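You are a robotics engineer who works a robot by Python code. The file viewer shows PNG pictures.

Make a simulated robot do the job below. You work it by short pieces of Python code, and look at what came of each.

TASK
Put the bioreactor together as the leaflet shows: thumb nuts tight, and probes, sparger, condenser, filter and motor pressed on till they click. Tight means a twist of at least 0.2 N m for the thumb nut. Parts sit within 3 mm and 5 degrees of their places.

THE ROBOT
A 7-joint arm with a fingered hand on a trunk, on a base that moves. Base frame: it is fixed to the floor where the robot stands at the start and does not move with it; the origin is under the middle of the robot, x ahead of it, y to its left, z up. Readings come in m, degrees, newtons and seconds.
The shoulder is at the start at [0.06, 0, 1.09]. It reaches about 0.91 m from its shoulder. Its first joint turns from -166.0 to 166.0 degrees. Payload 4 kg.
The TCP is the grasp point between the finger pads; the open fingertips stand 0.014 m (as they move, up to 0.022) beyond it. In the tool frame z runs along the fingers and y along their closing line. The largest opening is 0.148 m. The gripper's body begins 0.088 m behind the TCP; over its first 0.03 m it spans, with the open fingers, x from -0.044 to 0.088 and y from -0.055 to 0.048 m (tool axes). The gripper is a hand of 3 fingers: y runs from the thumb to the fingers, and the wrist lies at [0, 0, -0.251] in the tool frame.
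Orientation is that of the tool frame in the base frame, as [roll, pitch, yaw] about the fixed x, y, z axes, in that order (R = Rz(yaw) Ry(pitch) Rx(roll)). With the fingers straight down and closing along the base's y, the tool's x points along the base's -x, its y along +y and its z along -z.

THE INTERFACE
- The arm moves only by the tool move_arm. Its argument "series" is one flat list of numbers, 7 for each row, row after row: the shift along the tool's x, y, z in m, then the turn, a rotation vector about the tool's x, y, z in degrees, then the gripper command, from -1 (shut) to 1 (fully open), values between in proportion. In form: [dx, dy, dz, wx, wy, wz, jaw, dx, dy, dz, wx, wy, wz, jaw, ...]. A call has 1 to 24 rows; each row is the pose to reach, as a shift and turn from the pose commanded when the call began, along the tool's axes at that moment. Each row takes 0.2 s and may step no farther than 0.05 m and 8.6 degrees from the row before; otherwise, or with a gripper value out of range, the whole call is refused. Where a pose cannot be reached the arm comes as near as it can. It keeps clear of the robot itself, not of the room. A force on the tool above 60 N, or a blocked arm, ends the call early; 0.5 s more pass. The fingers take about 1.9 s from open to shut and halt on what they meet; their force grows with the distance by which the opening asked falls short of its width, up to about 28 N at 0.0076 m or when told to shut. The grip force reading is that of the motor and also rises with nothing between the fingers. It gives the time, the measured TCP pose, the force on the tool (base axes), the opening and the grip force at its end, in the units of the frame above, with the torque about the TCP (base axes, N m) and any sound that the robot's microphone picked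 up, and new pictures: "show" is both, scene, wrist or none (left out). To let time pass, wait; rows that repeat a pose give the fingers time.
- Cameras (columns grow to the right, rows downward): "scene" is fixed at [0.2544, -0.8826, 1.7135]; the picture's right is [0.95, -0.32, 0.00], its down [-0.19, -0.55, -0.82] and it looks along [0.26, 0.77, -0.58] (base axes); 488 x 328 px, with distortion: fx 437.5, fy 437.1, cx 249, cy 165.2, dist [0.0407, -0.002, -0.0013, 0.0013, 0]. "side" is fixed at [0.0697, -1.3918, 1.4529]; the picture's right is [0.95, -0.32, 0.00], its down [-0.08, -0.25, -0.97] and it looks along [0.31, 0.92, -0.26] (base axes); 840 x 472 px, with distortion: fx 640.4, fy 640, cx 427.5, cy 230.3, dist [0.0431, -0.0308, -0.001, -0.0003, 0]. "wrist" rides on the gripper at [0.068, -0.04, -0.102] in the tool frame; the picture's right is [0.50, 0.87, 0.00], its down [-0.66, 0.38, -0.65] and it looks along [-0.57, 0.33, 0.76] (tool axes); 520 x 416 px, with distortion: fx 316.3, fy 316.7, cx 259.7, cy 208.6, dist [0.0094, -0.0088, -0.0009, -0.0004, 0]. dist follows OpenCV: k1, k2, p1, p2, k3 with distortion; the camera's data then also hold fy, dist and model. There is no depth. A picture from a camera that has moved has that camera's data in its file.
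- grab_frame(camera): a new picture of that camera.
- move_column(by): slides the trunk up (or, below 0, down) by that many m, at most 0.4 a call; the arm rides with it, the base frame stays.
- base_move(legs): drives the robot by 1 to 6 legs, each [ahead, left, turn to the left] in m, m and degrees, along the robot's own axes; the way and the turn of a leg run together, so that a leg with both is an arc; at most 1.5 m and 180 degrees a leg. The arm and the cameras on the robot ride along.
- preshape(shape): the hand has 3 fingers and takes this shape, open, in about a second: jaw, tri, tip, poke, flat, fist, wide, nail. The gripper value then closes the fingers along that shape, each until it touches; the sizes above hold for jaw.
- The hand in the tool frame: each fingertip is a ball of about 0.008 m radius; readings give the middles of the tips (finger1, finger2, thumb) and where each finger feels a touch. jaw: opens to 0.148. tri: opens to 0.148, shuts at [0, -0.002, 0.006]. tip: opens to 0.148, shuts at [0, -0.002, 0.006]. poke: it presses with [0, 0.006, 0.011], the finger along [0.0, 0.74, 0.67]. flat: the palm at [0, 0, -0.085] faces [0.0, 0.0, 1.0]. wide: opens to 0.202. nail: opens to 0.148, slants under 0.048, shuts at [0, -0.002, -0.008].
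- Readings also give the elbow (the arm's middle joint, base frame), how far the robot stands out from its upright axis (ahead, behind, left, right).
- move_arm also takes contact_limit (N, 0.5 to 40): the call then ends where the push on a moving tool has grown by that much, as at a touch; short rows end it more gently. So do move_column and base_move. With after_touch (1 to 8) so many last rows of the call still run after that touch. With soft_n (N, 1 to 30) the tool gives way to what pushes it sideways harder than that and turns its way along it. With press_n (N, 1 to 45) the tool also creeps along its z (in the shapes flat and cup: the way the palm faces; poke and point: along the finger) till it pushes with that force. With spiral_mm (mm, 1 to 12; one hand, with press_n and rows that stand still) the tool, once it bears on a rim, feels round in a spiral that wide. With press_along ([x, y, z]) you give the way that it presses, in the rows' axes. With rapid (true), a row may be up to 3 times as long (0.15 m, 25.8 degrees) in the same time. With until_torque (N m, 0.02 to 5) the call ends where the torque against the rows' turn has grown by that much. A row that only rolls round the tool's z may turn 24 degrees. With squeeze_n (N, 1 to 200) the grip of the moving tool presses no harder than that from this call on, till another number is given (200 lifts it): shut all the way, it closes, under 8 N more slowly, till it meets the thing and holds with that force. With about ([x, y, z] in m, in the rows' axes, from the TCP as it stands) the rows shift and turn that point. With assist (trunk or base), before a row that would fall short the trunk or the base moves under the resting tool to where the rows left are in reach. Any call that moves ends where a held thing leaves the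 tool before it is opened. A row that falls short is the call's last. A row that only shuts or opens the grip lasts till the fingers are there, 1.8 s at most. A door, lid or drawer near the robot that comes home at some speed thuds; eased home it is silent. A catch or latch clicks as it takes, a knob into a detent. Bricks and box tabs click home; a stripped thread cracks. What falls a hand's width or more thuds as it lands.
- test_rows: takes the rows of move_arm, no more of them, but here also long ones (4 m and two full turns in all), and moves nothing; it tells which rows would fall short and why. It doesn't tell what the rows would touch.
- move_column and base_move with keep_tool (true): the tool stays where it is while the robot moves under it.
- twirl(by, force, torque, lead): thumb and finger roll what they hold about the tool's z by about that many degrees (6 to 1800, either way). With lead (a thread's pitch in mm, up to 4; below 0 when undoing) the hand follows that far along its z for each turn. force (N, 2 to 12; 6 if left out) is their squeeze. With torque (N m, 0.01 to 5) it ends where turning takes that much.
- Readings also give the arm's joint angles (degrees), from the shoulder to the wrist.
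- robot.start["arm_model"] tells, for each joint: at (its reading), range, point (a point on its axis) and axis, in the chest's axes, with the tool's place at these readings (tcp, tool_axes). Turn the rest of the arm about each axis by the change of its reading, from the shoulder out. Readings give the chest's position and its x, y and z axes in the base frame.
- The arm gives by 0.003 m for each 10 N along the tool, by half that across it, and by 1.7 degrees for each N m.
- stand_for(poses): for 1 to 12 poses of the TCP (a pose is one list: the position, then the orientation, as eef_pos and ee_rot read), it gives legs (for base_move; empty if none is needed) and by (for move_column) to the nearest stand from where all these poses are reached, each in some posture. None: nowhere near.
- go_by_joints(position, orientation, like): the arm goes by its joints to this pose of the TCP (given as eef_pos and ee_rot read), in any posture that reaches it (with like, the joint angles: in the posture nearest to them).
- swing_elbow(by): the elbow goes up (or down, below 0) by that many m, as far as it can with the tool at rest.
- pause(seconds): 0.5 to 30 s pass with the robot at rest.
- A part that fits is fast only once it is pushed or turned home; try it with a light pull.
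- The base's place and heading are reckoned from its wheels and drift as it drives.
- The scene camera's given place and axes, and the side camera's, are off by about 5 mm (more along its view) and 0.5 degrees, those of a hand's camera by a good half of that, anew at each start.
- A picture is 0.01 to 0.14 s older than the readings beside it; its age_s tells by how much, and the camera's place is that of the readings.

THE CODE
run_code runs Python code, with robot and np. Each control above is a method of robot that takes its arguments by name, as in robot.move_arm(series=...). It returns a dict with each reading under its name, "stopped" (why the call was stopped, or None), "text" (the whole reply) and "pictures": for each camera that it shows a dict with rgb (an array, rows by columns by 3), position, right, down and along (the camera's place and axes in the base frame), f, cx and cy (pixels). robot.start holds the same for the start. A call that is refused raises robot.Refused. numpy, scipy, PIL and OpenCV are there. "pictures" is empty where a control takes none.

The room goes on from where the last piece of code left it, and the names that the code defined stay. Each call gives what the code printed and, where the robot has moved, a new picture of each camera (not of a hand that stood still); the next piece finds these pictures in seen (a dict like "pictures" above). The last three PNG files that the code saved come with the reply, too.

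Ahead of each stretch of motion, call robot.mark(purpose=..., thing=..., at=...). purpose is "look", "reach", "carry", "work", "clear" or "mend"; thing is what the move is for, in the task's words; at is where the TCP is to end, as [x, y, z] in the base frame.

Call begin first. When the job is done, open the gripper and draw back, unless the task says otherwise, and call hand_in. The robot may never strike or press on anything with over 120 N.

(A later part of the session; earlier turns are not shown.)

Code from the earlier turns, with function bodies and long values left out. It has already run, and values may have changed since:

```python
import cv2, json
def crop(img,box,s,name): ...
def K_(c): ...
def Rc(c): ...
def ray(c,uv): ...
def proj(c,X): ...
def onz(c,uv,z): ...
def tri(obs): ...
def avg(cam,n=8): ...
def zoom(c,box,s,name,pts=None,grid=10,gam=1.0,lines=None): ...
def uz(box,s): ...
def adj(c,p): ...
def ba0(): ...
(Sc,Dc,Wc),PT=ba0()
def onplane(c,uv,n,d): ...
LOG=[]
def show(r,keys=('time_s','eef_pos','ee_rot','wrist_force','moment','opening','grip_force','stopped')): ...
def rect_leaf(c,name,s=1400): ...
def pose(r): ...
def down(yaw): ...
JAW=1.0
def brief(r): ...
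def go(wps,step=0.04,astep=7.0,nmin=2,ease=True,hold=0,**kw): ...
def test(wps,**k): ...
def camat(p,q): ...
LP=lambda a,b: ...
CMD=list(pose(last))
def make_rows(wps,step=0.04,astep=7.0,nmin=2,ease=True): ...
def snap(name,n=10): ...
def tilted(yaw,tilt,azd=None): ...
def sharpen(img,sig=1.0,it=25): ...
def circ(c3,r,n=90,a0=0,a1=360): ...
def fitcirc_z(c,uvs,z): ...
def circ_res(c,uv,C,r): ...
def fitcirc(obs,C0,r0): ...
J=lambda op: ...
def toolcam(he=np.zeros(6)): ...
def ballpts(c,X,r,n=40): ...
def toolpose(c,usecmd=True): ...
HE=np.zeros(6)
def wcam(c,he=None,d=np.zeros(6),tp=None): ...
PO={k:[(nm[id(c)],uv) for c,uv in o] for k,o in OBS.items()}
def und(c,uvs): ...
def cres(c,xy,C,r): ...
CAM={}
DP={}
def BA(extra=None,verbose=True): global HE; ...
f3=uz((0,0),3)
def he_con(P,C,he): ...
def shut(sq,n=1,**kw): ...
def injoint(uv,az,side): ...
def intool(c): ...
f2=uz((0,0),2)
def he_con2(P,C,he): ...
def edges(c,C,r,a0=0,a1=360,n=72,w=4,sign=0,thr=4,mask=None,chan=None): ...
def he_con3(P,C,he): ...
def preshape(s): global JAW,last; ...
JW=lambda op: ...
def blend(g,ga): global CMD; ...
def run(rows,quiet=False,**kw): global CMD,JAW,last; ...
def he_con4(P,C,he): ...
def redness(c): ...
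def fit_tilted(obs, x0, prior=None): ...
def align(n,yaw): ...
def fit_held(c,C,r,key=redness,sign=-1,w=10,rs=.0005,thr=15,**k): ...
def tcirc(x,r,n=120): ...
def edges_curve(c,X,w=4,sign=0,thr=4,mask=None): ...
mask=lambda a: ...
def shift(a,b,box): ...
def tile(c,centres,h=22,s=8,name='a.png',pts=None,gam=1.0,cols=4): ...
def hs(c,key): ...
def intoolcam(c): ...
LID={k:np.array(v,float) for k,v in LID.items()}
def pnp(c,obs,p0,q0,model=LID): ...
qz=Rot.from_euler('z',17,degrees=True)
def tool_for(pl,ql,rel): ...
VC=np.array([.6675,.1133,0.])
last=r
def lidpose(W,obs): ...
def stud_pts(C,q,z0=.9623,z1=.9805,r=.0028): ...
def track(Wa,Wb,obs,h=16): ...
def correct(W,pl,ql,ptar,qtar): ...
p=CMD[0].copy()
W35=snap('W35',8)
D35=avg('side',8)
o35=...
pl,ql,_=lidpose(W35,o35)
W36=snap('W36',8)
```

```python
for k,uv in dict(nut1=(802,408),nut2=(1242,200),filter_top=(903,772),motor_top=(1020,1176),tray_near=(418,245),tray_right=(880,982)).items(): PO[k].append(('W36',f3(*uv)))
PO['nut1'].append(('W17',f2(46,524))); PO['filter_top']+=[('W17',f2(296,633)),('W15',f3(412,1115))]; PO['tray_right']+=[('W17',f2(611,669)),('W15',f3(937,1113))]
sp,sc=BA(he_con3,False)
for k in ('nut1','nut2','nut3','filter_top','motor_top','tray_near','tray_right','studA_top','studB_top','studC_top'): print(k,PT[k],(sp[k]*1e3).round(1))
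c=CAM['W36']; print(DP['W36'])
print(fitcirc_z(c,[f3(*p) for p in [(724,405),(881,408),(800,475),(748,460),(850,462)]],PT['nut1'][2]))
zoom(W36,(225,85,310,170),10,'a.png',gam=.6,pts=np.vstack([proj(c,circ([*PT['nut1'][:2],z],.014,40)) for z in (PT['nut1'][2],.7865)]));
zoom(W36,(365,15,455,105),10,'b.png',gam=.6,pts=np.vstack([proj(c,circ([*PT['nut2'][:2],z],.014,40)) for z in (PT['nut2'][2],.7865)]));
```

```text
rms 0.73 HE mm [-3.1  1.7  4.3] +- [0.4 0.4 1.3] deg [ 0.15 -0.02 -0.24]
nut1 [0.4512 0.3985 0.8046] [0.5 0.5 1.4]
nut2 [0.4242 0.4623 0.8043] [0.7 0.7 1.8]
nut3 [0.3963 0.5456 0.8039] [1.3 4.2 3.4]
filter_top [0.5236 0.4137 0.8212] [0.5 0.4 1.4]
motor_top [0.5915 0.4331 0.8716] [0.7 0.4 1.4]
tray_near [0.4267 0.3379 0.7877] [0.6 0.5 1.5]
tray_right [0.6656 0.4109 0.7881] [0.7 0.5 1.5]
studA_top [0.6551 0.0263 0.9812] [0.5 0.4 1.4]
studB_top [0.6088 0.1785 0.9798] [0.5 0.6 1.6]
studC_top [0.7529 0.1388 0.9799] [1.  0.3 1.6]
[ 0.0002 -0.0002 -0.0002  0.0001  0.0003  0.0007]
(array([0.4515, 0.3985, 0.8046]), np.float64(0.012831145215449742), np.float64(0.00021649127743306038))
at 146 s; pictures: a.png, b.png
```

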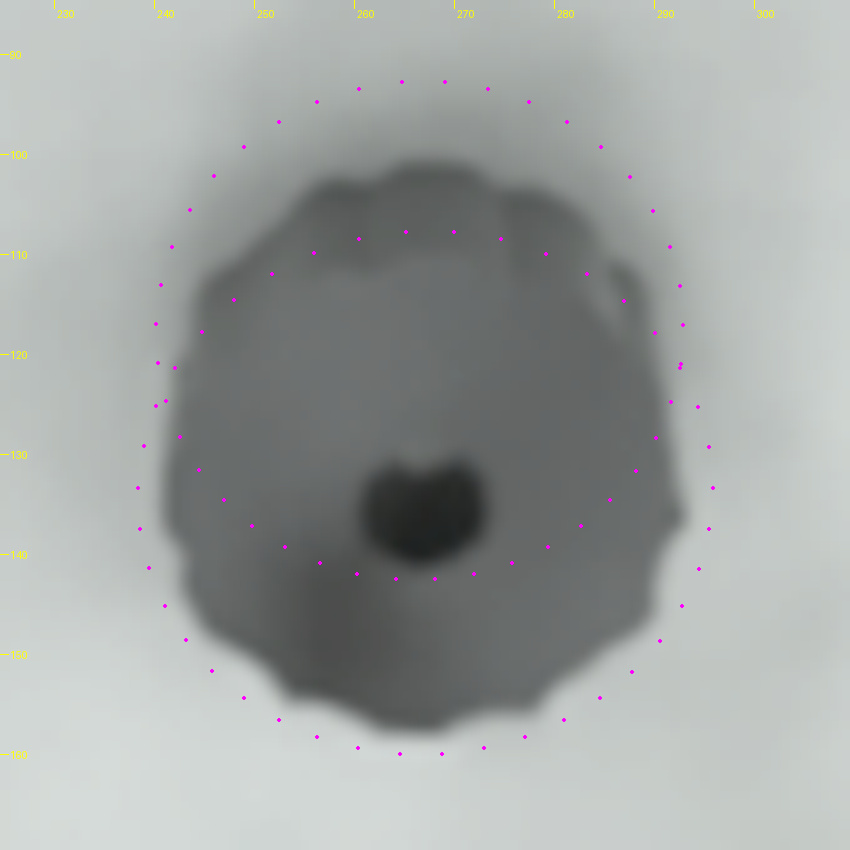

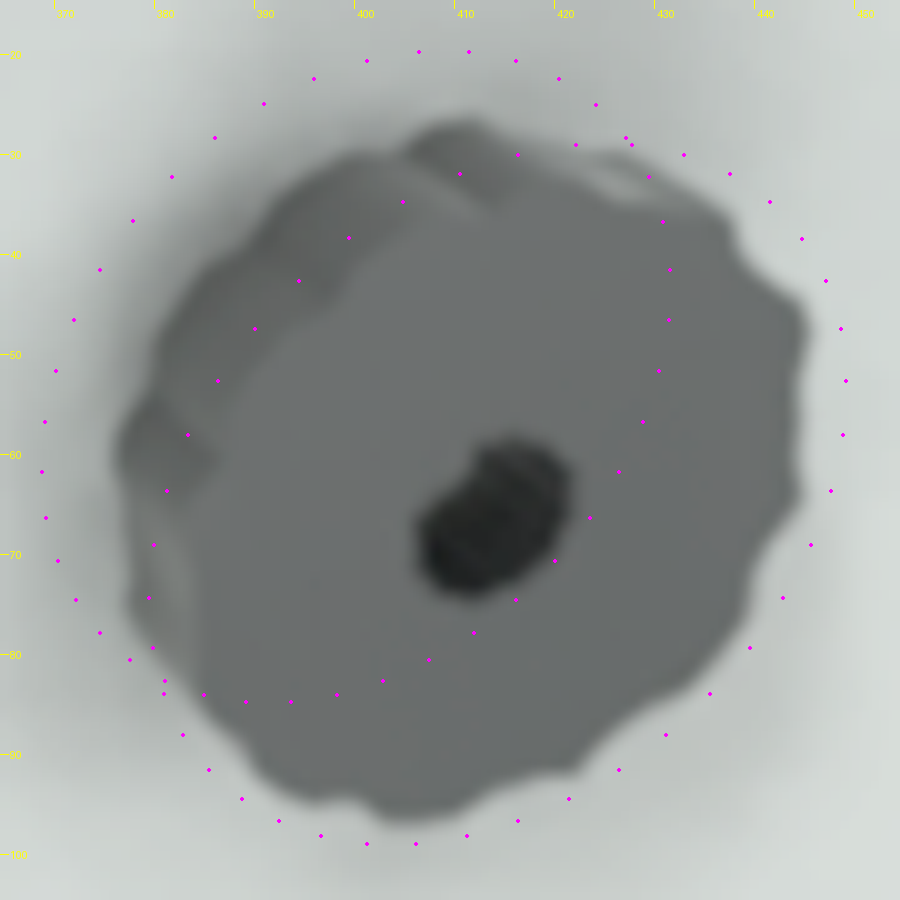

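```python
def moveto(p,q=None,j=None,W=None,**k):
    """target in the picture's frame: correct for the pose error found for picture W"""
    p=np.array(p,float)
    if W is not None: p=p-(toolpose(W)[0]-CMD[0])
    return go([(p,q,j)],**k)
r=moveto([.4513,.3985,.8045],down(145),J(.040),W=W36,step=.012)
r=shut(8,2); print(r['fingertips'])
robot.mark(purpose='carry',thing='thumb nut',at=[.6088,.1785,.998])
p=CMD[0].copy()
r=go([(p+[0,0,.03],None,None)],step=.015)
W37=snap('W37',4); zoom(W37,(160,90,360,260),6,'a.png',gam=.6);
```

```text
time_s: 146.8 | eef_pos: [0.4522, 0.3994, 0.8057] | ee_rot: [179.8, 0.2, 145.0] | wrist_force: [-0.2, 0.3, -0.5] | moment: [0.0, -0.01, 0.02] | opening: 0.0395 | grip_force: 0.0 | joint angles: [-47.9, 49.2, 11.2, 108.3, -21.3, 24.3, 36.8] | joints allow a turn about the tool's z of: [200.0, -240.0]
   meas-cmd mm [1.2 0.6 0.8] deg [ 0.05 -0.28  0.  ]
time_s: 148.2 | eef_pos: [0.4521, 0.3994, 0.8056] | ee_rot: [179.7, 0.2, 145.0] | wrist_force: [-0.3, -0.2, -0.1] | mean force: [-0.09, -0.32, 0.04] | moment: [-0.02, 0.02, -0.04] | opening: 0.0214 | grip_force: 5.8 | touch: [[0.0109, 0.0054, 0.0057], [-0.0121, 0.0047, 0.0048], [0.0, -0.0133, 0.0059]] | joint angles: [-47.9, 49.2, 11.2, 108.3, -21.3, 24.3, 36.8] | joints allow a turn about the tool's z of: [200.0, -240.0]
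   meas-cmd mm [0.8 0.4 0.5] deg [ 0.12 -0.25  0.  ]
[[0.0146, 0.0089, 0.0058], [-0.0158, 0.009, 0.0041], [0.0007, -0.0183, 0.0067]]
time_s: 149.2 | eef_pos: [0.4514, 0.3991, 0.8365] | ee_rot: [179.7, 0.2, 145.0] | wrist_force: [0.2, -0.4, -0.1] | moment: [0.02, -0.03, -0.02] | opening: 0.0202 | grip_force: 5.0 | touch: [[0.0107, 0.0049, 0.0058], [-0.0116, 0.0055, 0.0051], [-0.0003, -0.012, 0.0055]] | joint angles: [-46.7, 44.9, 12.8, 109.4, -20.1, 27.6, 35.8] | joints allow a turn about the tool's z of: [200.0, -240.0]
   meas-cmd mm [-0.   0.1  1.3] deg [ 0.08 -0.18  0.  ]
at 149 s; pictures: scene, wrist, side, a.png
```

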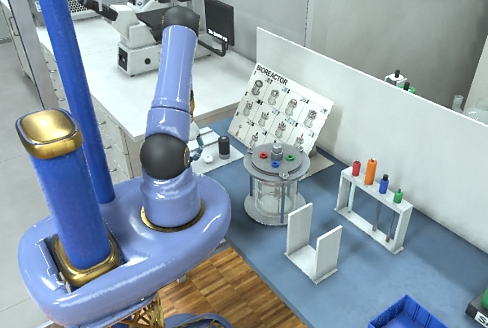

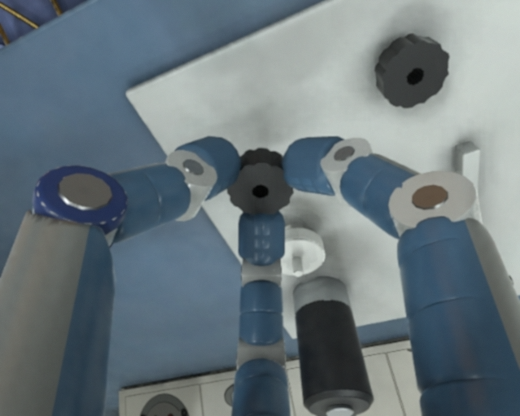

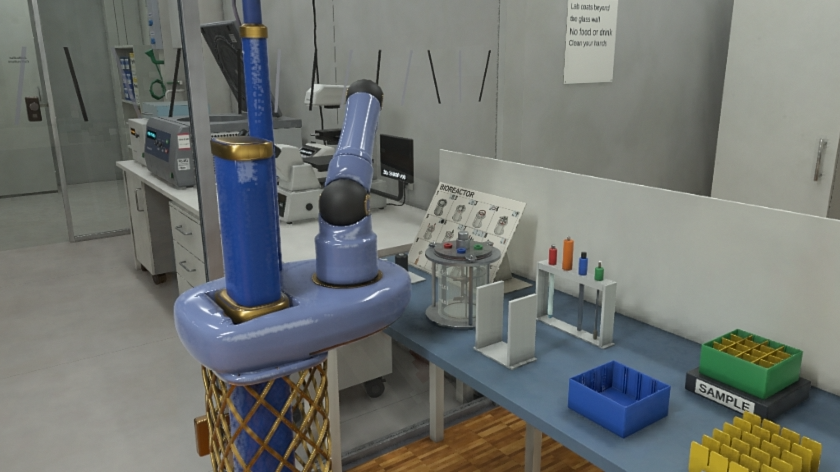

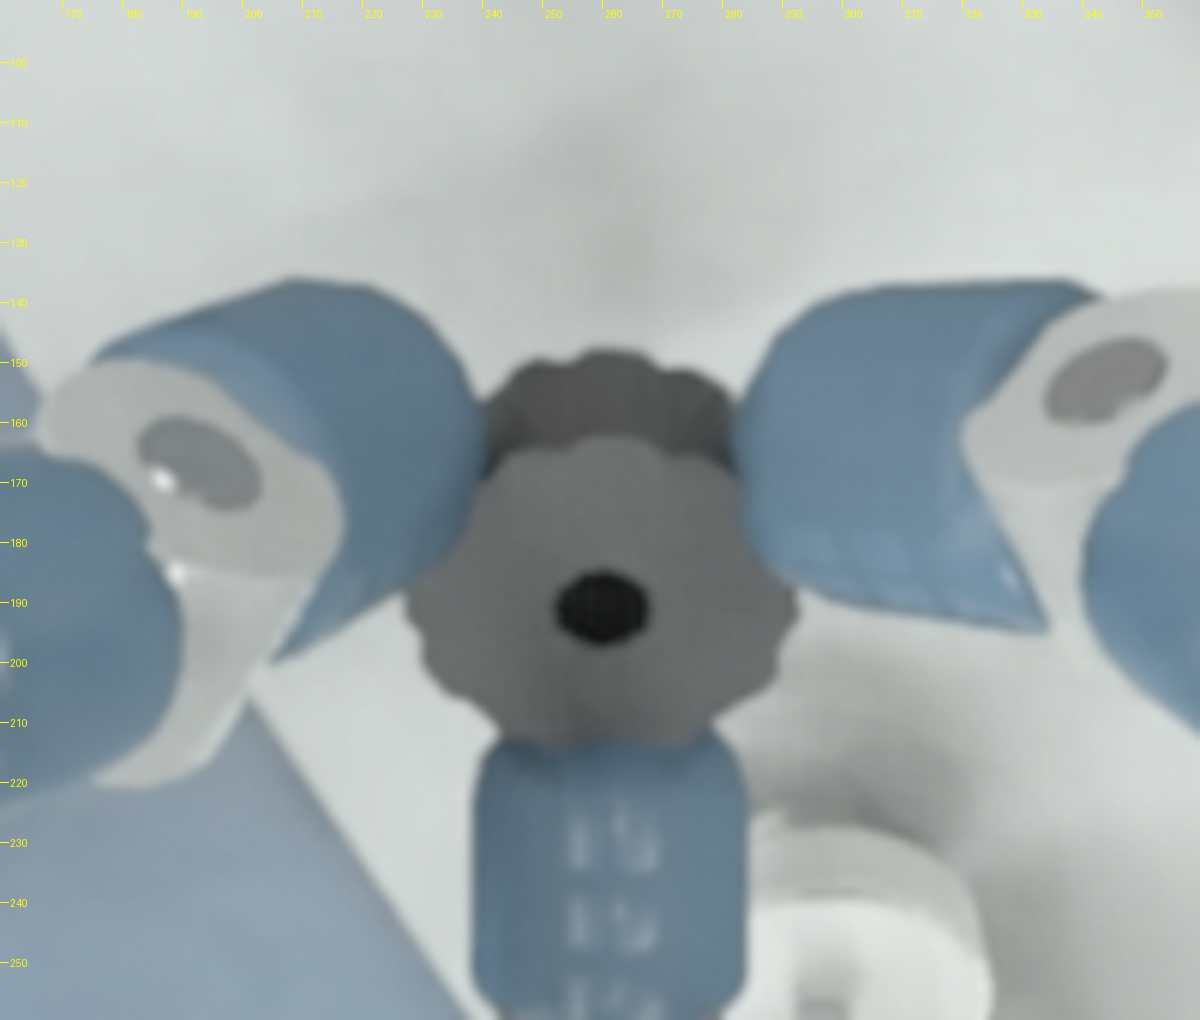

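```python
tc=toolcam(HE); NT=onz(tc,(259.9,191.0),.001); print(NT)
STUD={k:VC+[0,0,.9803]+qz.apply(LID[k]) for k in 'ABC'}; print(STUD)
q=down(150); pB=STUD['B']-q.apply(NT*[1,1,0])
r=go([([.47,.37,.95],down(146),None),([.57,.23,1.045],q,None),([pB[0],pB[1],1.035],q,None)])
W38=snap('W38',8); c=wcam(W38); zoom(W38,(160,60,360,230),6,'a.png',gam=.8,pts=np.vstack([proj(c,circ(STUD['B'],.0025,16)),proj(c,circ(STUD['B']-[0,0,.007],.004,16))]));
```

```text
[-0.0007 -0.0003  0.001 ]
{'A': array([0.6553, 0.0262, 0.9803]), 'B': array([0.6086, 0.1787, 0.9803]), 'C': array([0.7517, 0.139 , 0.9803])}
time_s: 152.0 | eef_pos: [0.6092, 0.1779, 1.0363] | ee_rot: [-180.0, -0.3, 150.0] | wrist_force: [-0.2, -0.8, -0.4] | moment: [0.0, 0.0, 0.01] | opening: 0.0195 | grip_force: 5.5 | touch: [[0.0108, 0.0045, 0.0063], [-0.012, 0.0043, 0.0059], [-0.0004, -0.0128, 0.006]] | joint angles: [-5.8, 7.3, 13.5, 124.5, -2.0, 48.5, -22.5] | joints allow a turn about the tool's z of: [200.0, -150.0]
   meas-cmd mm [ 1.1 -1.4  1.3] deg [0.15 0.26 0.  ]
at 152 s; pictures: scene, wrist, side, a.png
```

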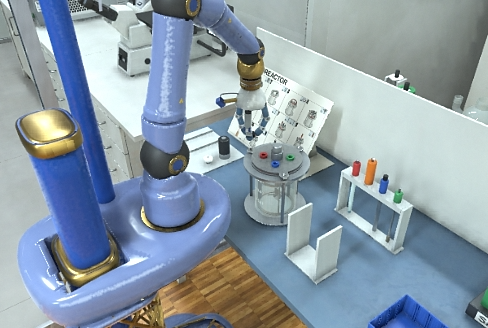

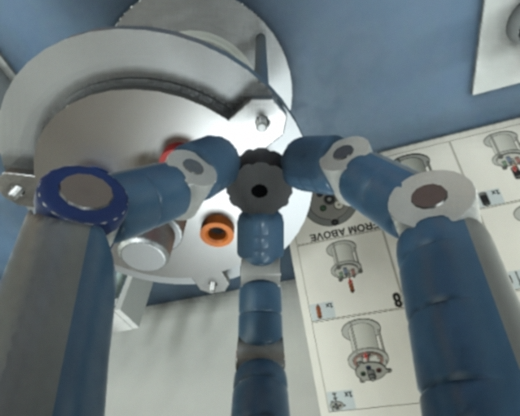

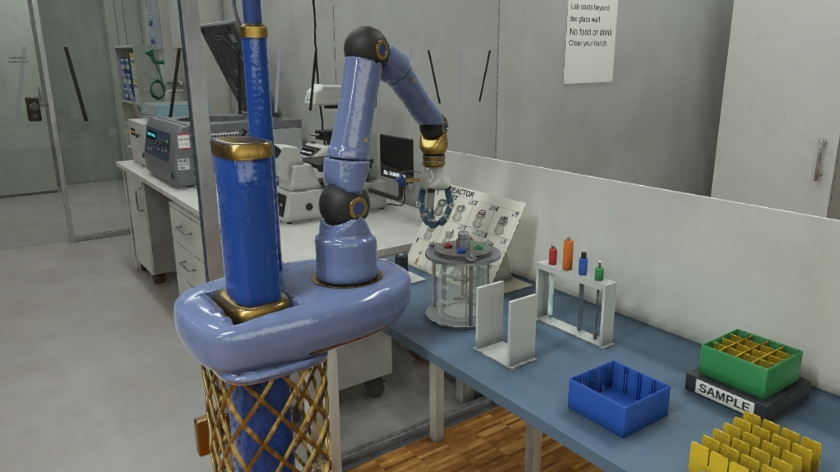

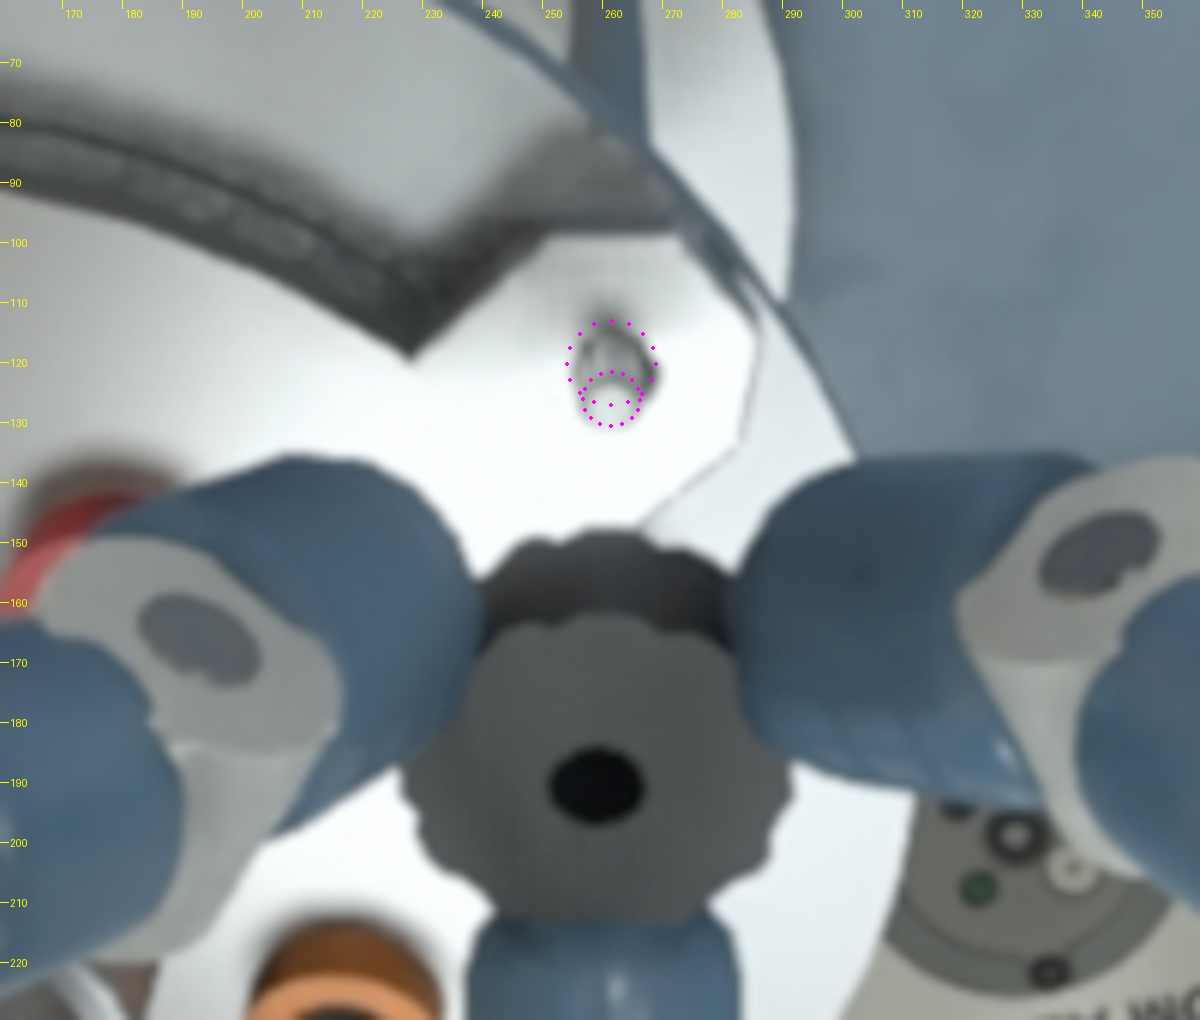

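```python
def over(W,uv_target,z_target,held_tool):
    c=wcam(W); p,q=toolpose(W); T=onz(c,uv_target,z_target); Hh=p+q.apply(held_tool); d=T-Hh; print('target',T,'held',Hh,'d mm',(d[:2]*1e3).round(1)); return d
NT=onz(tc,(259.1,190.5),.001); d=over(W38,(261.2,126.7),.9805,NT)
p=CMD[0]+[d[0],d[1],0]
go([([p[0],p[1],1.006],down(150),None)],step=.012,quiet=True)
r=go([([p[0],p[1],.988],down(150),None)],step=.0015,ease=False,contact_limit=2)
W39=snap('W39',4); zoom(W39,(160,90,360,260),6,'a.png',gam=.7); zoom(avg('side',4),(410,200,470,260),14,'b.png');
```

```text
target [0.6088 0.1785 0.9805] held [0.6093 0.1775 1.0345] d mm [-0.5  1. ]
time_s: 155.2 | eef_pos: [0.6089, 0.1798, 0.9948] | ee_rot: [-180.0, -0.3, 150.0] | wrist_force: [0.4, -2.0, 0.1] | moment: [0.0, 0.05, 0.02] | opening: 0.0201 | grip_force: 5.2 | touch: [[0.0109, 0.0043, 0.0061], [-0.0123, 0.005, 0.0049], [-0.0005, -0.0132, 0.0058]] | joint angles: [-6.8, 12.0, 13.3, 127.1, -3.9, 41.3, -20.2] | joints allow a turn about the tool's z of: [200.0, -210.0] | stopped in row 8: the force on the tool changed by as much as was asked; the commanded pose now lies on the row's line, as far along as the tool got
   meas-cmd mm [0.5 0.5 6.8] deg [ 0.15  0.26 -0.  ]
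   (CMD reset)
at 155 s; pictures: scene, wrist, side, a.png, b.png
```

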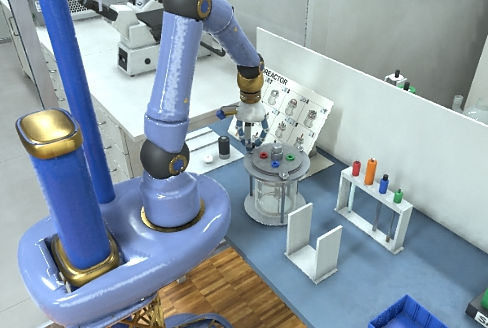

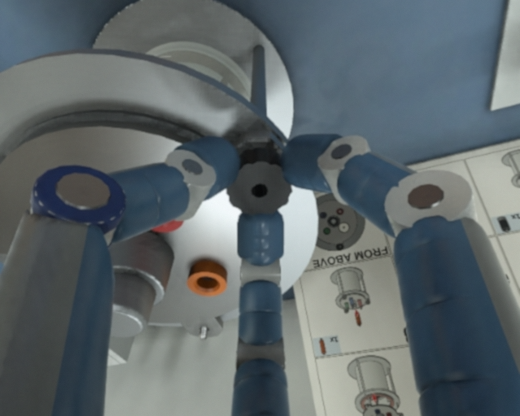

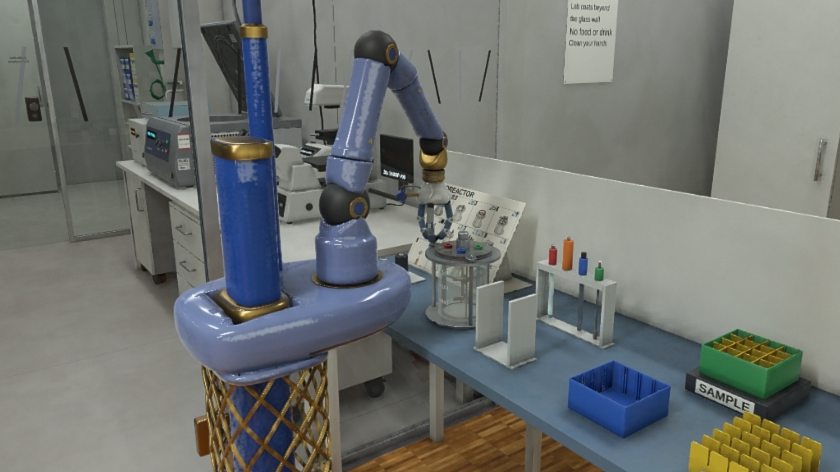

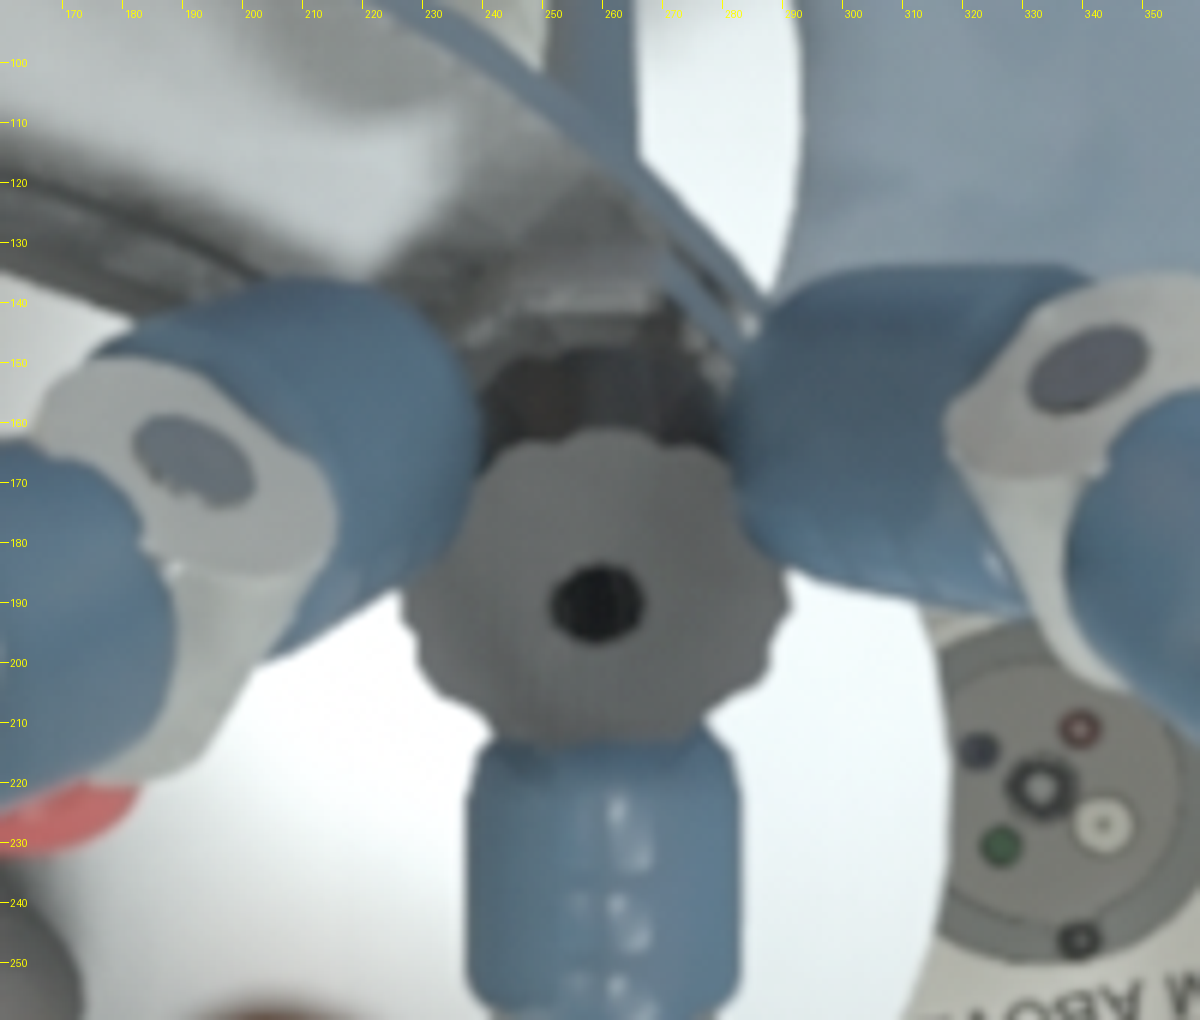

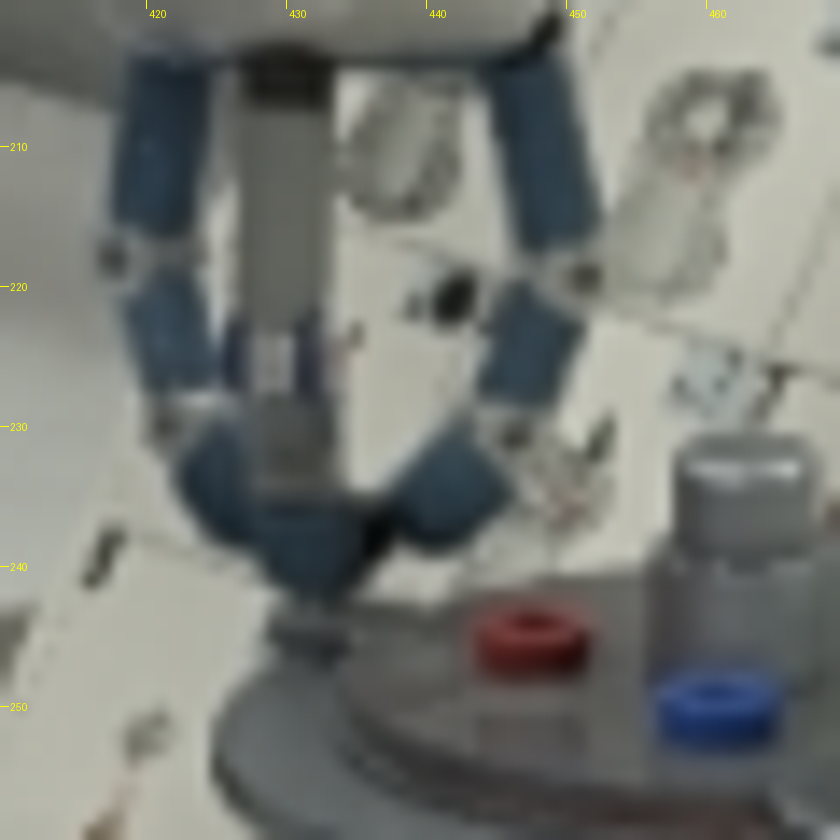

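```python
robot.mark(purpose='work',thing='thumb nut',at=[.6088,.179,.9915])
dv=CMD[1].inv().apply([0,-.0005,0])
r=run([[*dv,0,0,0,-1]]*4,press_n=2.5)
r=run([[0,0,0,0,0,a,-1] for a in (12,34,56,78,100,122,144,160)],press_n=2.5,until_torque=.2)
W40=snap('W40',3); zoom(W40,(160,90,360,260),6,'a.png',gam=.7);
```

```text
time_s: 156.5 | eef_pos: [0.6082, 0.1794, 0.9934] | ee_rot: [-180.0, -0.3, 150.0] | wrist_force: [1.5, -1.7, 1.9] | mean force: [1.15, -0.76, 0.38] | moment: [-0.01, 0.03, 0.02] | opening: 0.0206 | grip_force: 8.2 | touch: [[0.0098, 0.0051, 0.0066], [-0.013, 0.0054, 0.0053], [0.0016, -0.0129, 0.0061]] | joint angles: [-6.8, 12.2, 13.2, 127.4, -4.0, 40.9, -20.2] | joints allow a turn about the tool's z of: [200.0, -210.0]
   meas-cmd mm [-0.7  0.1 -1.4] deg [0. 0. 0.]
   (CMD reset)
time_s: 158.6 | eef_pos: [0.6084, 0.179, 0.9932] | ee_rot: [-179.9, -0.3, -10.1] | wrist_force: [2.9, -2.4, 0.6] | moment: [-0.01, -0.04, 0.03] | opening: 0.0197 | grip_force: 7.9 | touch: [[0.0123, 0.0054, 0.0068], [-0.0108, 0.0068, 0.0045], [0.0008, -0.0115, 0.0058]] | joint angles: [-29.1, 11.9, -11.0, 127.8, 3.4, 40.3, 132.8] | joints allow a turn about the tool's z of: [40.0, -360.0]
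   meas-cmd mm [ 0.2 -0.4 -0.2] deg [-0.1  -0.57 -0.1 ]
   (CMD reset)
at 159 s; pictures: scene, wrist, side, a.png
```

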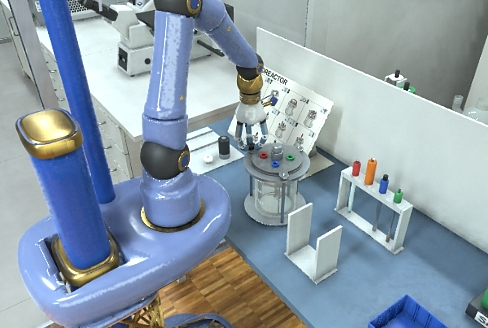

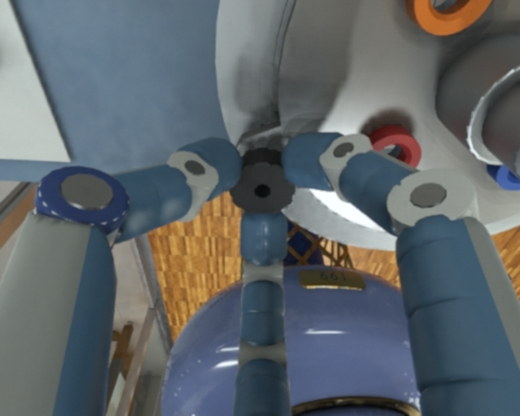

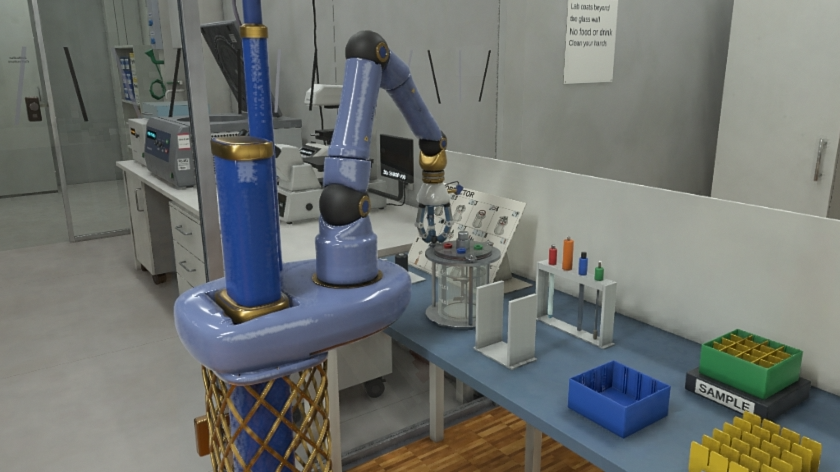

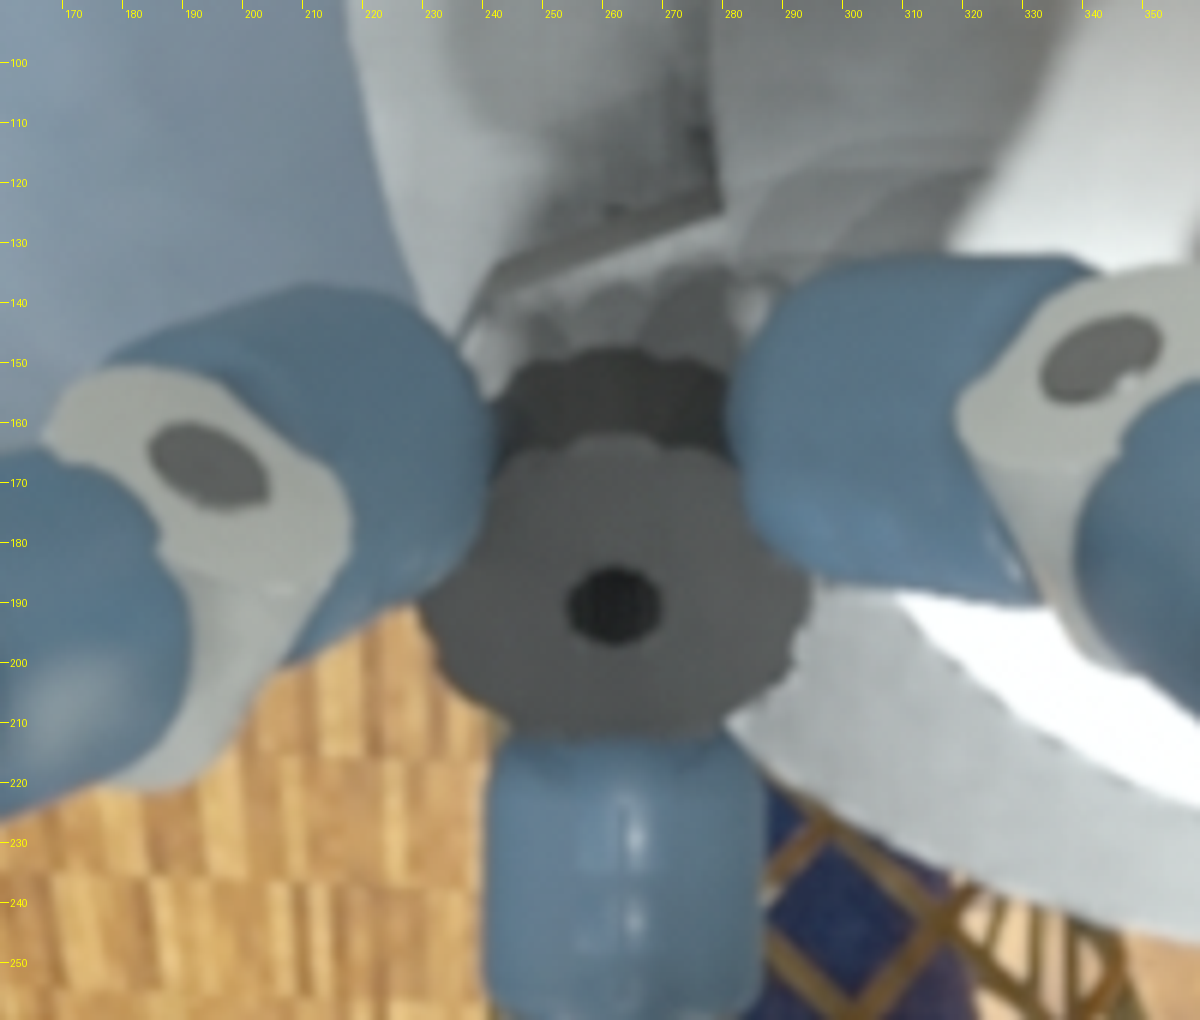

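```python
go([(CMD[0]+[.0005,-.0004,0],None,None)],quiet=True,nmin=1)
def twirl(**k):
    global last,CMD,JAW
    r=robot.twirl(**k); last=r; LOG.append(r['text']); brief(r); print(r['fingertips']); CMD=list(pose(r)); JAW=J(r['opening']); return r
r=twirl(by=1080,force=6,torque=.3,lead=1.0)
W41=snap('W41',3); zoom(W41,(160,90,360,260),6,'a.png',gam=.7);zoom(avg('side',4),(410,200,470,260),14,'b.png');
```

```text
time_s: 227.3 | eef_pos: [0.608, 0.1791, 0.99] | ee_rot: [-179.6, -0.3, -10.1] | wrist_force: [0.1, -0.6, 0.2] | mean force: [-0.29, -0.29, -0.34] | moment: [0.03, 0.01, -0.02] | opening: 0.0278 | grip_force: 0.1 | joint angles: [-29.8, 12.2, -11.9, 128.2, 4.0, 39.3, 132.1] | fingers rolled: 1080.0 | strokes: 7
[[0.0188, 0.0111, 0.0058], [-0.0207, 0.0106, 0.006], [-0.0002, -0.0219, 0.0061]]
at 227 s; pictures: scene, wrist, side, a.png, b.png
```

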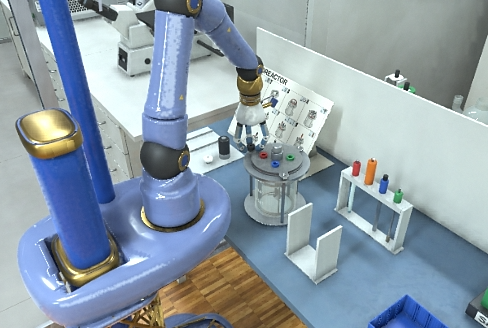

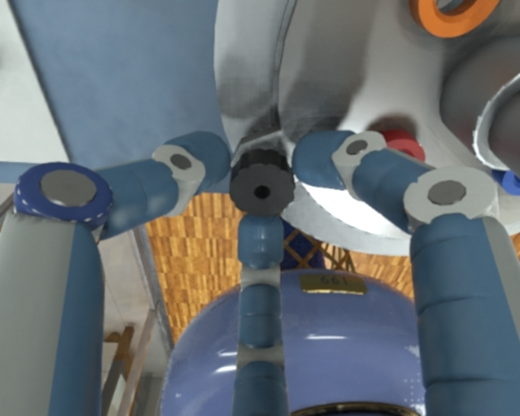

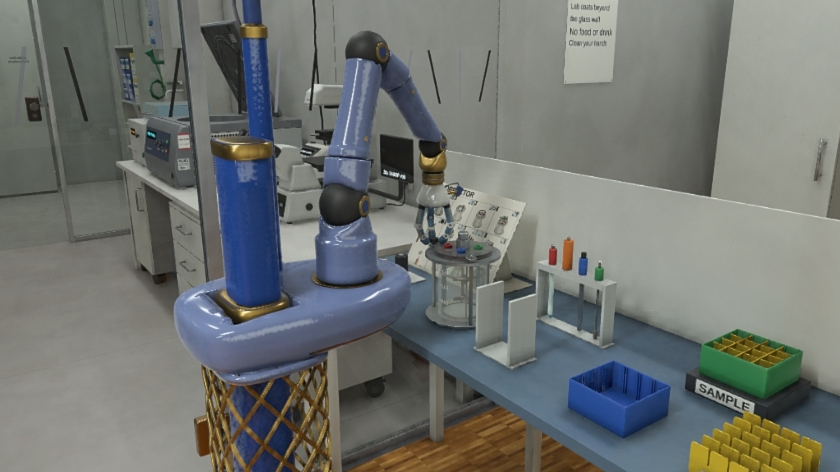

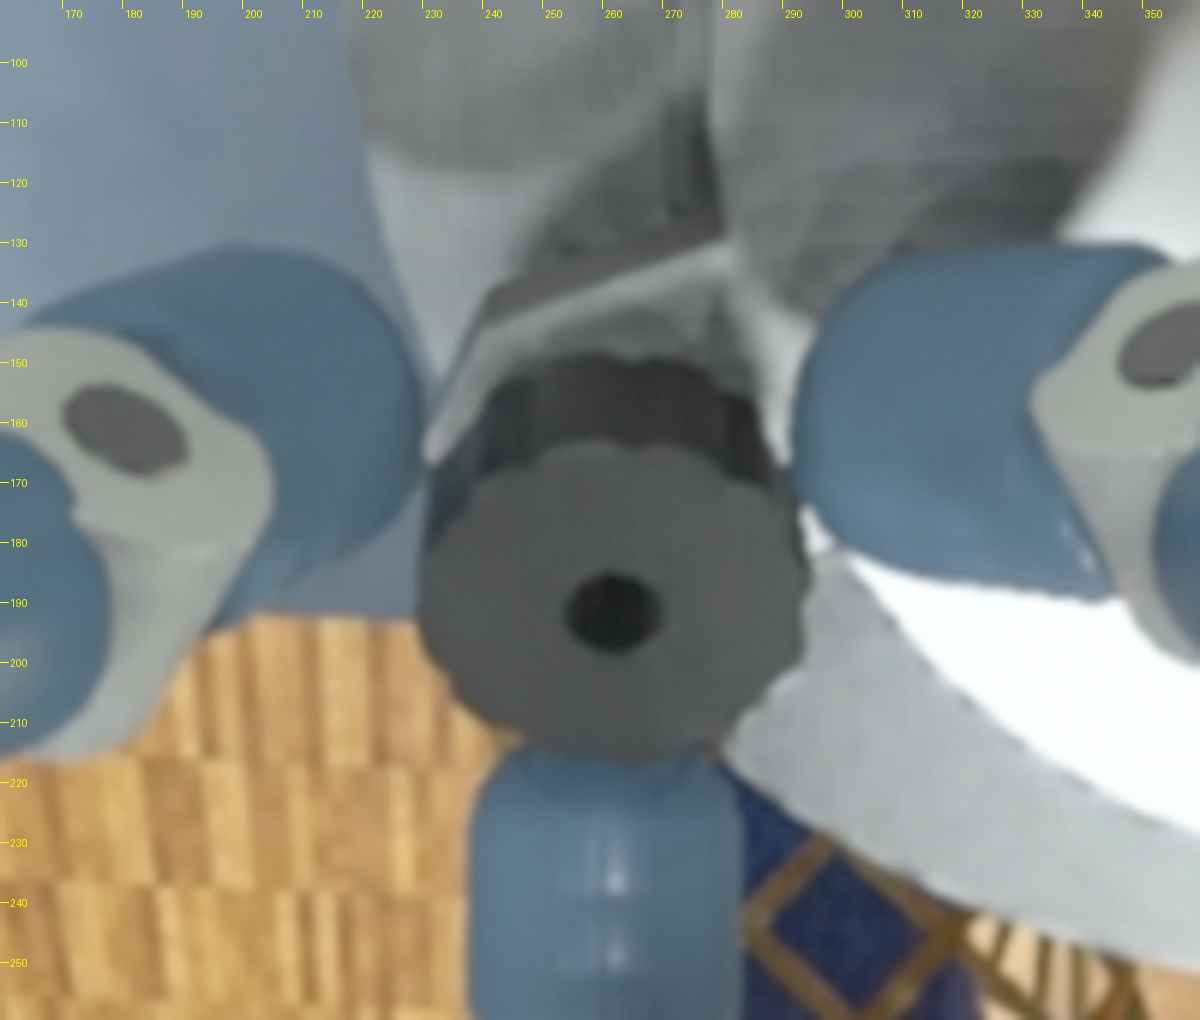

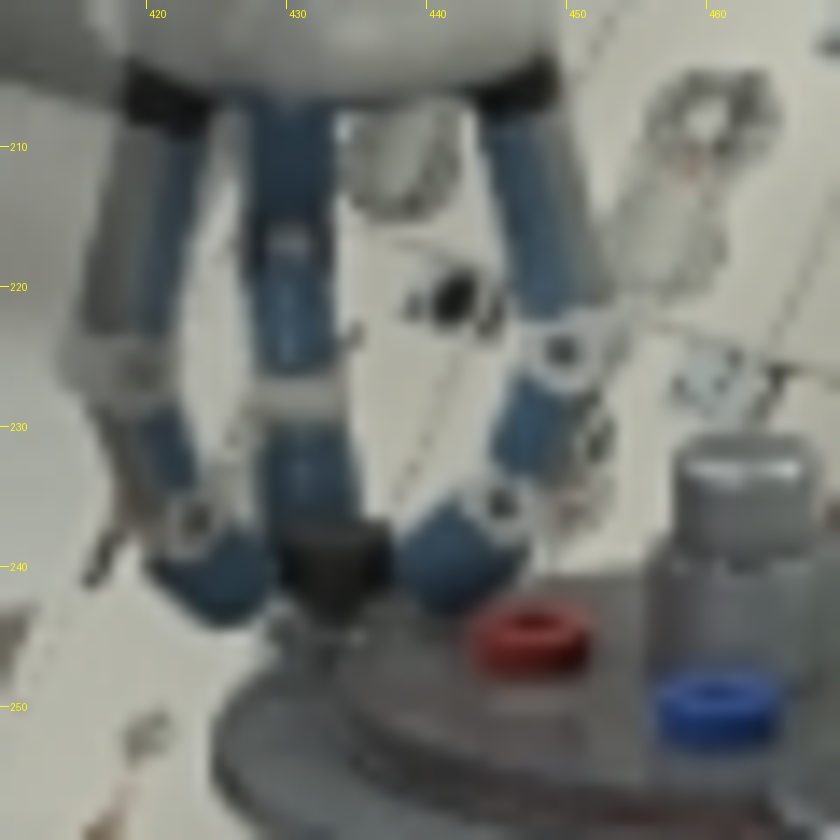

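```python
def allowed():
    for l in last['text'].split('\n'):
        if l.startswith('joints allow'): return json.loads(l.split(':')[1])
def spin(total,jaw,rate=24,dz=0,dxy=(0,0),**kw):
    n=int(np.ceil(abs(total)/rate))+1; t=np.arange(1,n+1)/n
    w=np.ones(n); w[0]=w[-1]=.5; t=np.cumsum(w)/w.sum()
    return run([[dxy[0]*a,dxy[1]*a,dz*a,0,0,total*a,jaw] for a in t],**kw)
robot.mark(purpose='work',thing='thumb nut',at=[.6085,.179,.990])
r=spin(-320,J(.03))
r=shut(10,1)
r=spin(310,-1,rate=15,dz=.0007,until_torque=.15)
```

```text
time_s: 230.7 | eef_pos: [0.6084, 0.1783, 0.9883] | ee_rot: [-179.7, -0.2, -50.3] | wrist_force: [0.9, 0.3, -0.4] | moment: [0.01, -0.03, 0.0] | opening: 0.0295 | grip_force: 0.1 | joint angles: [17.5, 15.5, 40.5, 128.0, -15.7, 40.9, -168.9] | joints allow a turn about the tool's z of: [360.0, -50.0]
   meas-cmd mm [ 0.4 -0.8 -1.7] deg [-0.3   0.01 -0.2 ]
time_s: 231.6 | eef_pos: [0.6067, 0.1807, 0.9879] | ee_rot: [-179.4, 0.1, -50.3] | wrist_force: [-0.2, 0.4, -0.4] | mean force: [0.02, 0.08, 0.09] | moment: [0.01, -0.01, -0.01] | opening: 0.0206 | grip_force: 10.2 | touch: [[0.011, 0.0055, 0.0067], [-0.0087, 0.0069, 0.0057], [0.0015, -0.0135, 0.0044]] | joint angles: [17.8, 15.3, 40.7, 128.4, -15.3, 40.2, -169.3] | joints allow a turn about the tool's z of: [360.0, -50.0]
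   meas-cmd mm [-1.4  1.7 -1.8] deg [ 0.21 -0.03 -0.14]
time_s: 236.4 | eef_pos: [0.6068, 0.1777, 0.9877] | ee_rot: [180.0, -0.5, -0.2] | wrist_force: [-4.5, 0.7, 0.3] | moment: [-0.01, 0.02, 0.07] | opening: 0.0208 | grip_force: 10.2 | touch: [[0.0122, 0.0056, 0.0067], [-0.0074, 0.007, 0.0057], [0.0016, -0.0123, 0.0054]] | joint angles: [-28.9, 12.4, -10.7, 128.4, 3.3, 39.2, 123.0] | joints allow a turn about the tool's z of: [110.0, -360.0]
   meas-cmd mm [-1.1 -1.5 -1.1] deg [-0.31 -0.13  0.  ]
at 236 s; pictures: scene, wrist, side
```

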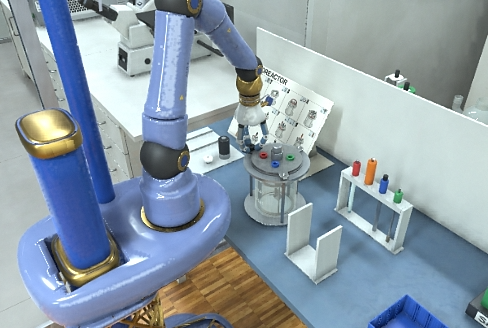

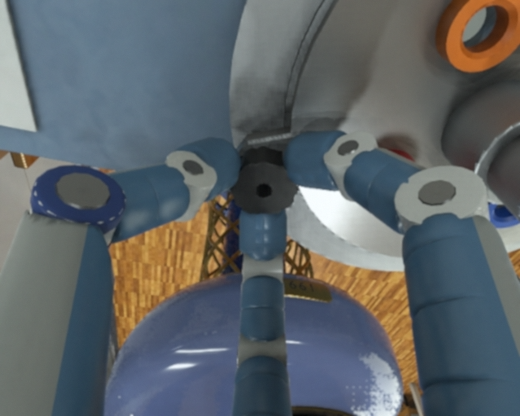

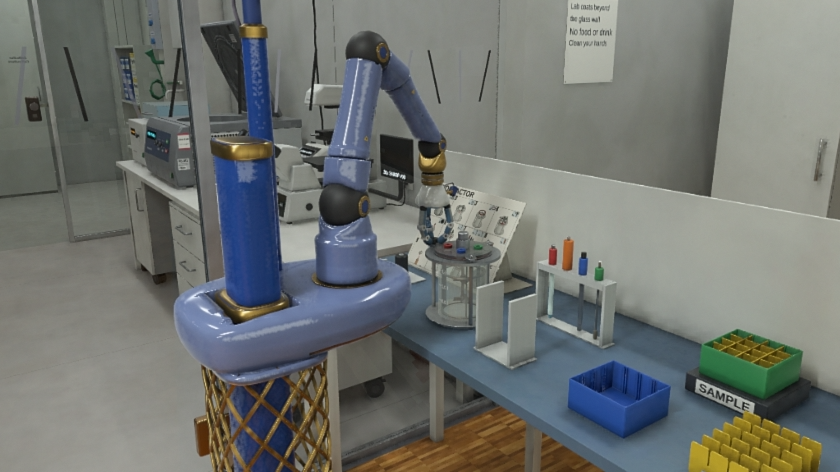

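```python
dv=CMD[1].inv().apply([-.0008,0,0])
r=spin(100,-1,rate=8,dz=.0002,dxy=dv[:2],until_torque=.15)
W42=snap('W42',3); zoom(W42,(160,90,360,260),6,'a.png',gam=.7);zoom(avg('side',6),(410,200,470,260),14,'b.png');
```

```text
time_s: 239.9 | eef_pos: [0.6057, 0.1793, 0.988] | ee_rot: [-179.4, 0.3, -100.0] | wrist_force: [-3.0, 0.8, 0.6] | moment: [-0.01, 0.04, 0.15] | opening: 0.0214 | grip_force: 10.7 | touch: [[0.0069, 0.0078, 0.0041], [-0.0091, 0.0053, 0.0061], [-0.0008, -0.014, 0.0058]] | joint angles: [-86.0, 50.0, -87.5, 128.6, 58.2, 64.2, 172.5] | joints allow a turn about the tool's z of: [10.0, -360.0]
   meas-cmd mm [-1.4  0.1 -0.6] deg [-0.12 -0.27  0.2 ]
at 240 s; pictures: scene, wrist, side, a.png, b.png
```

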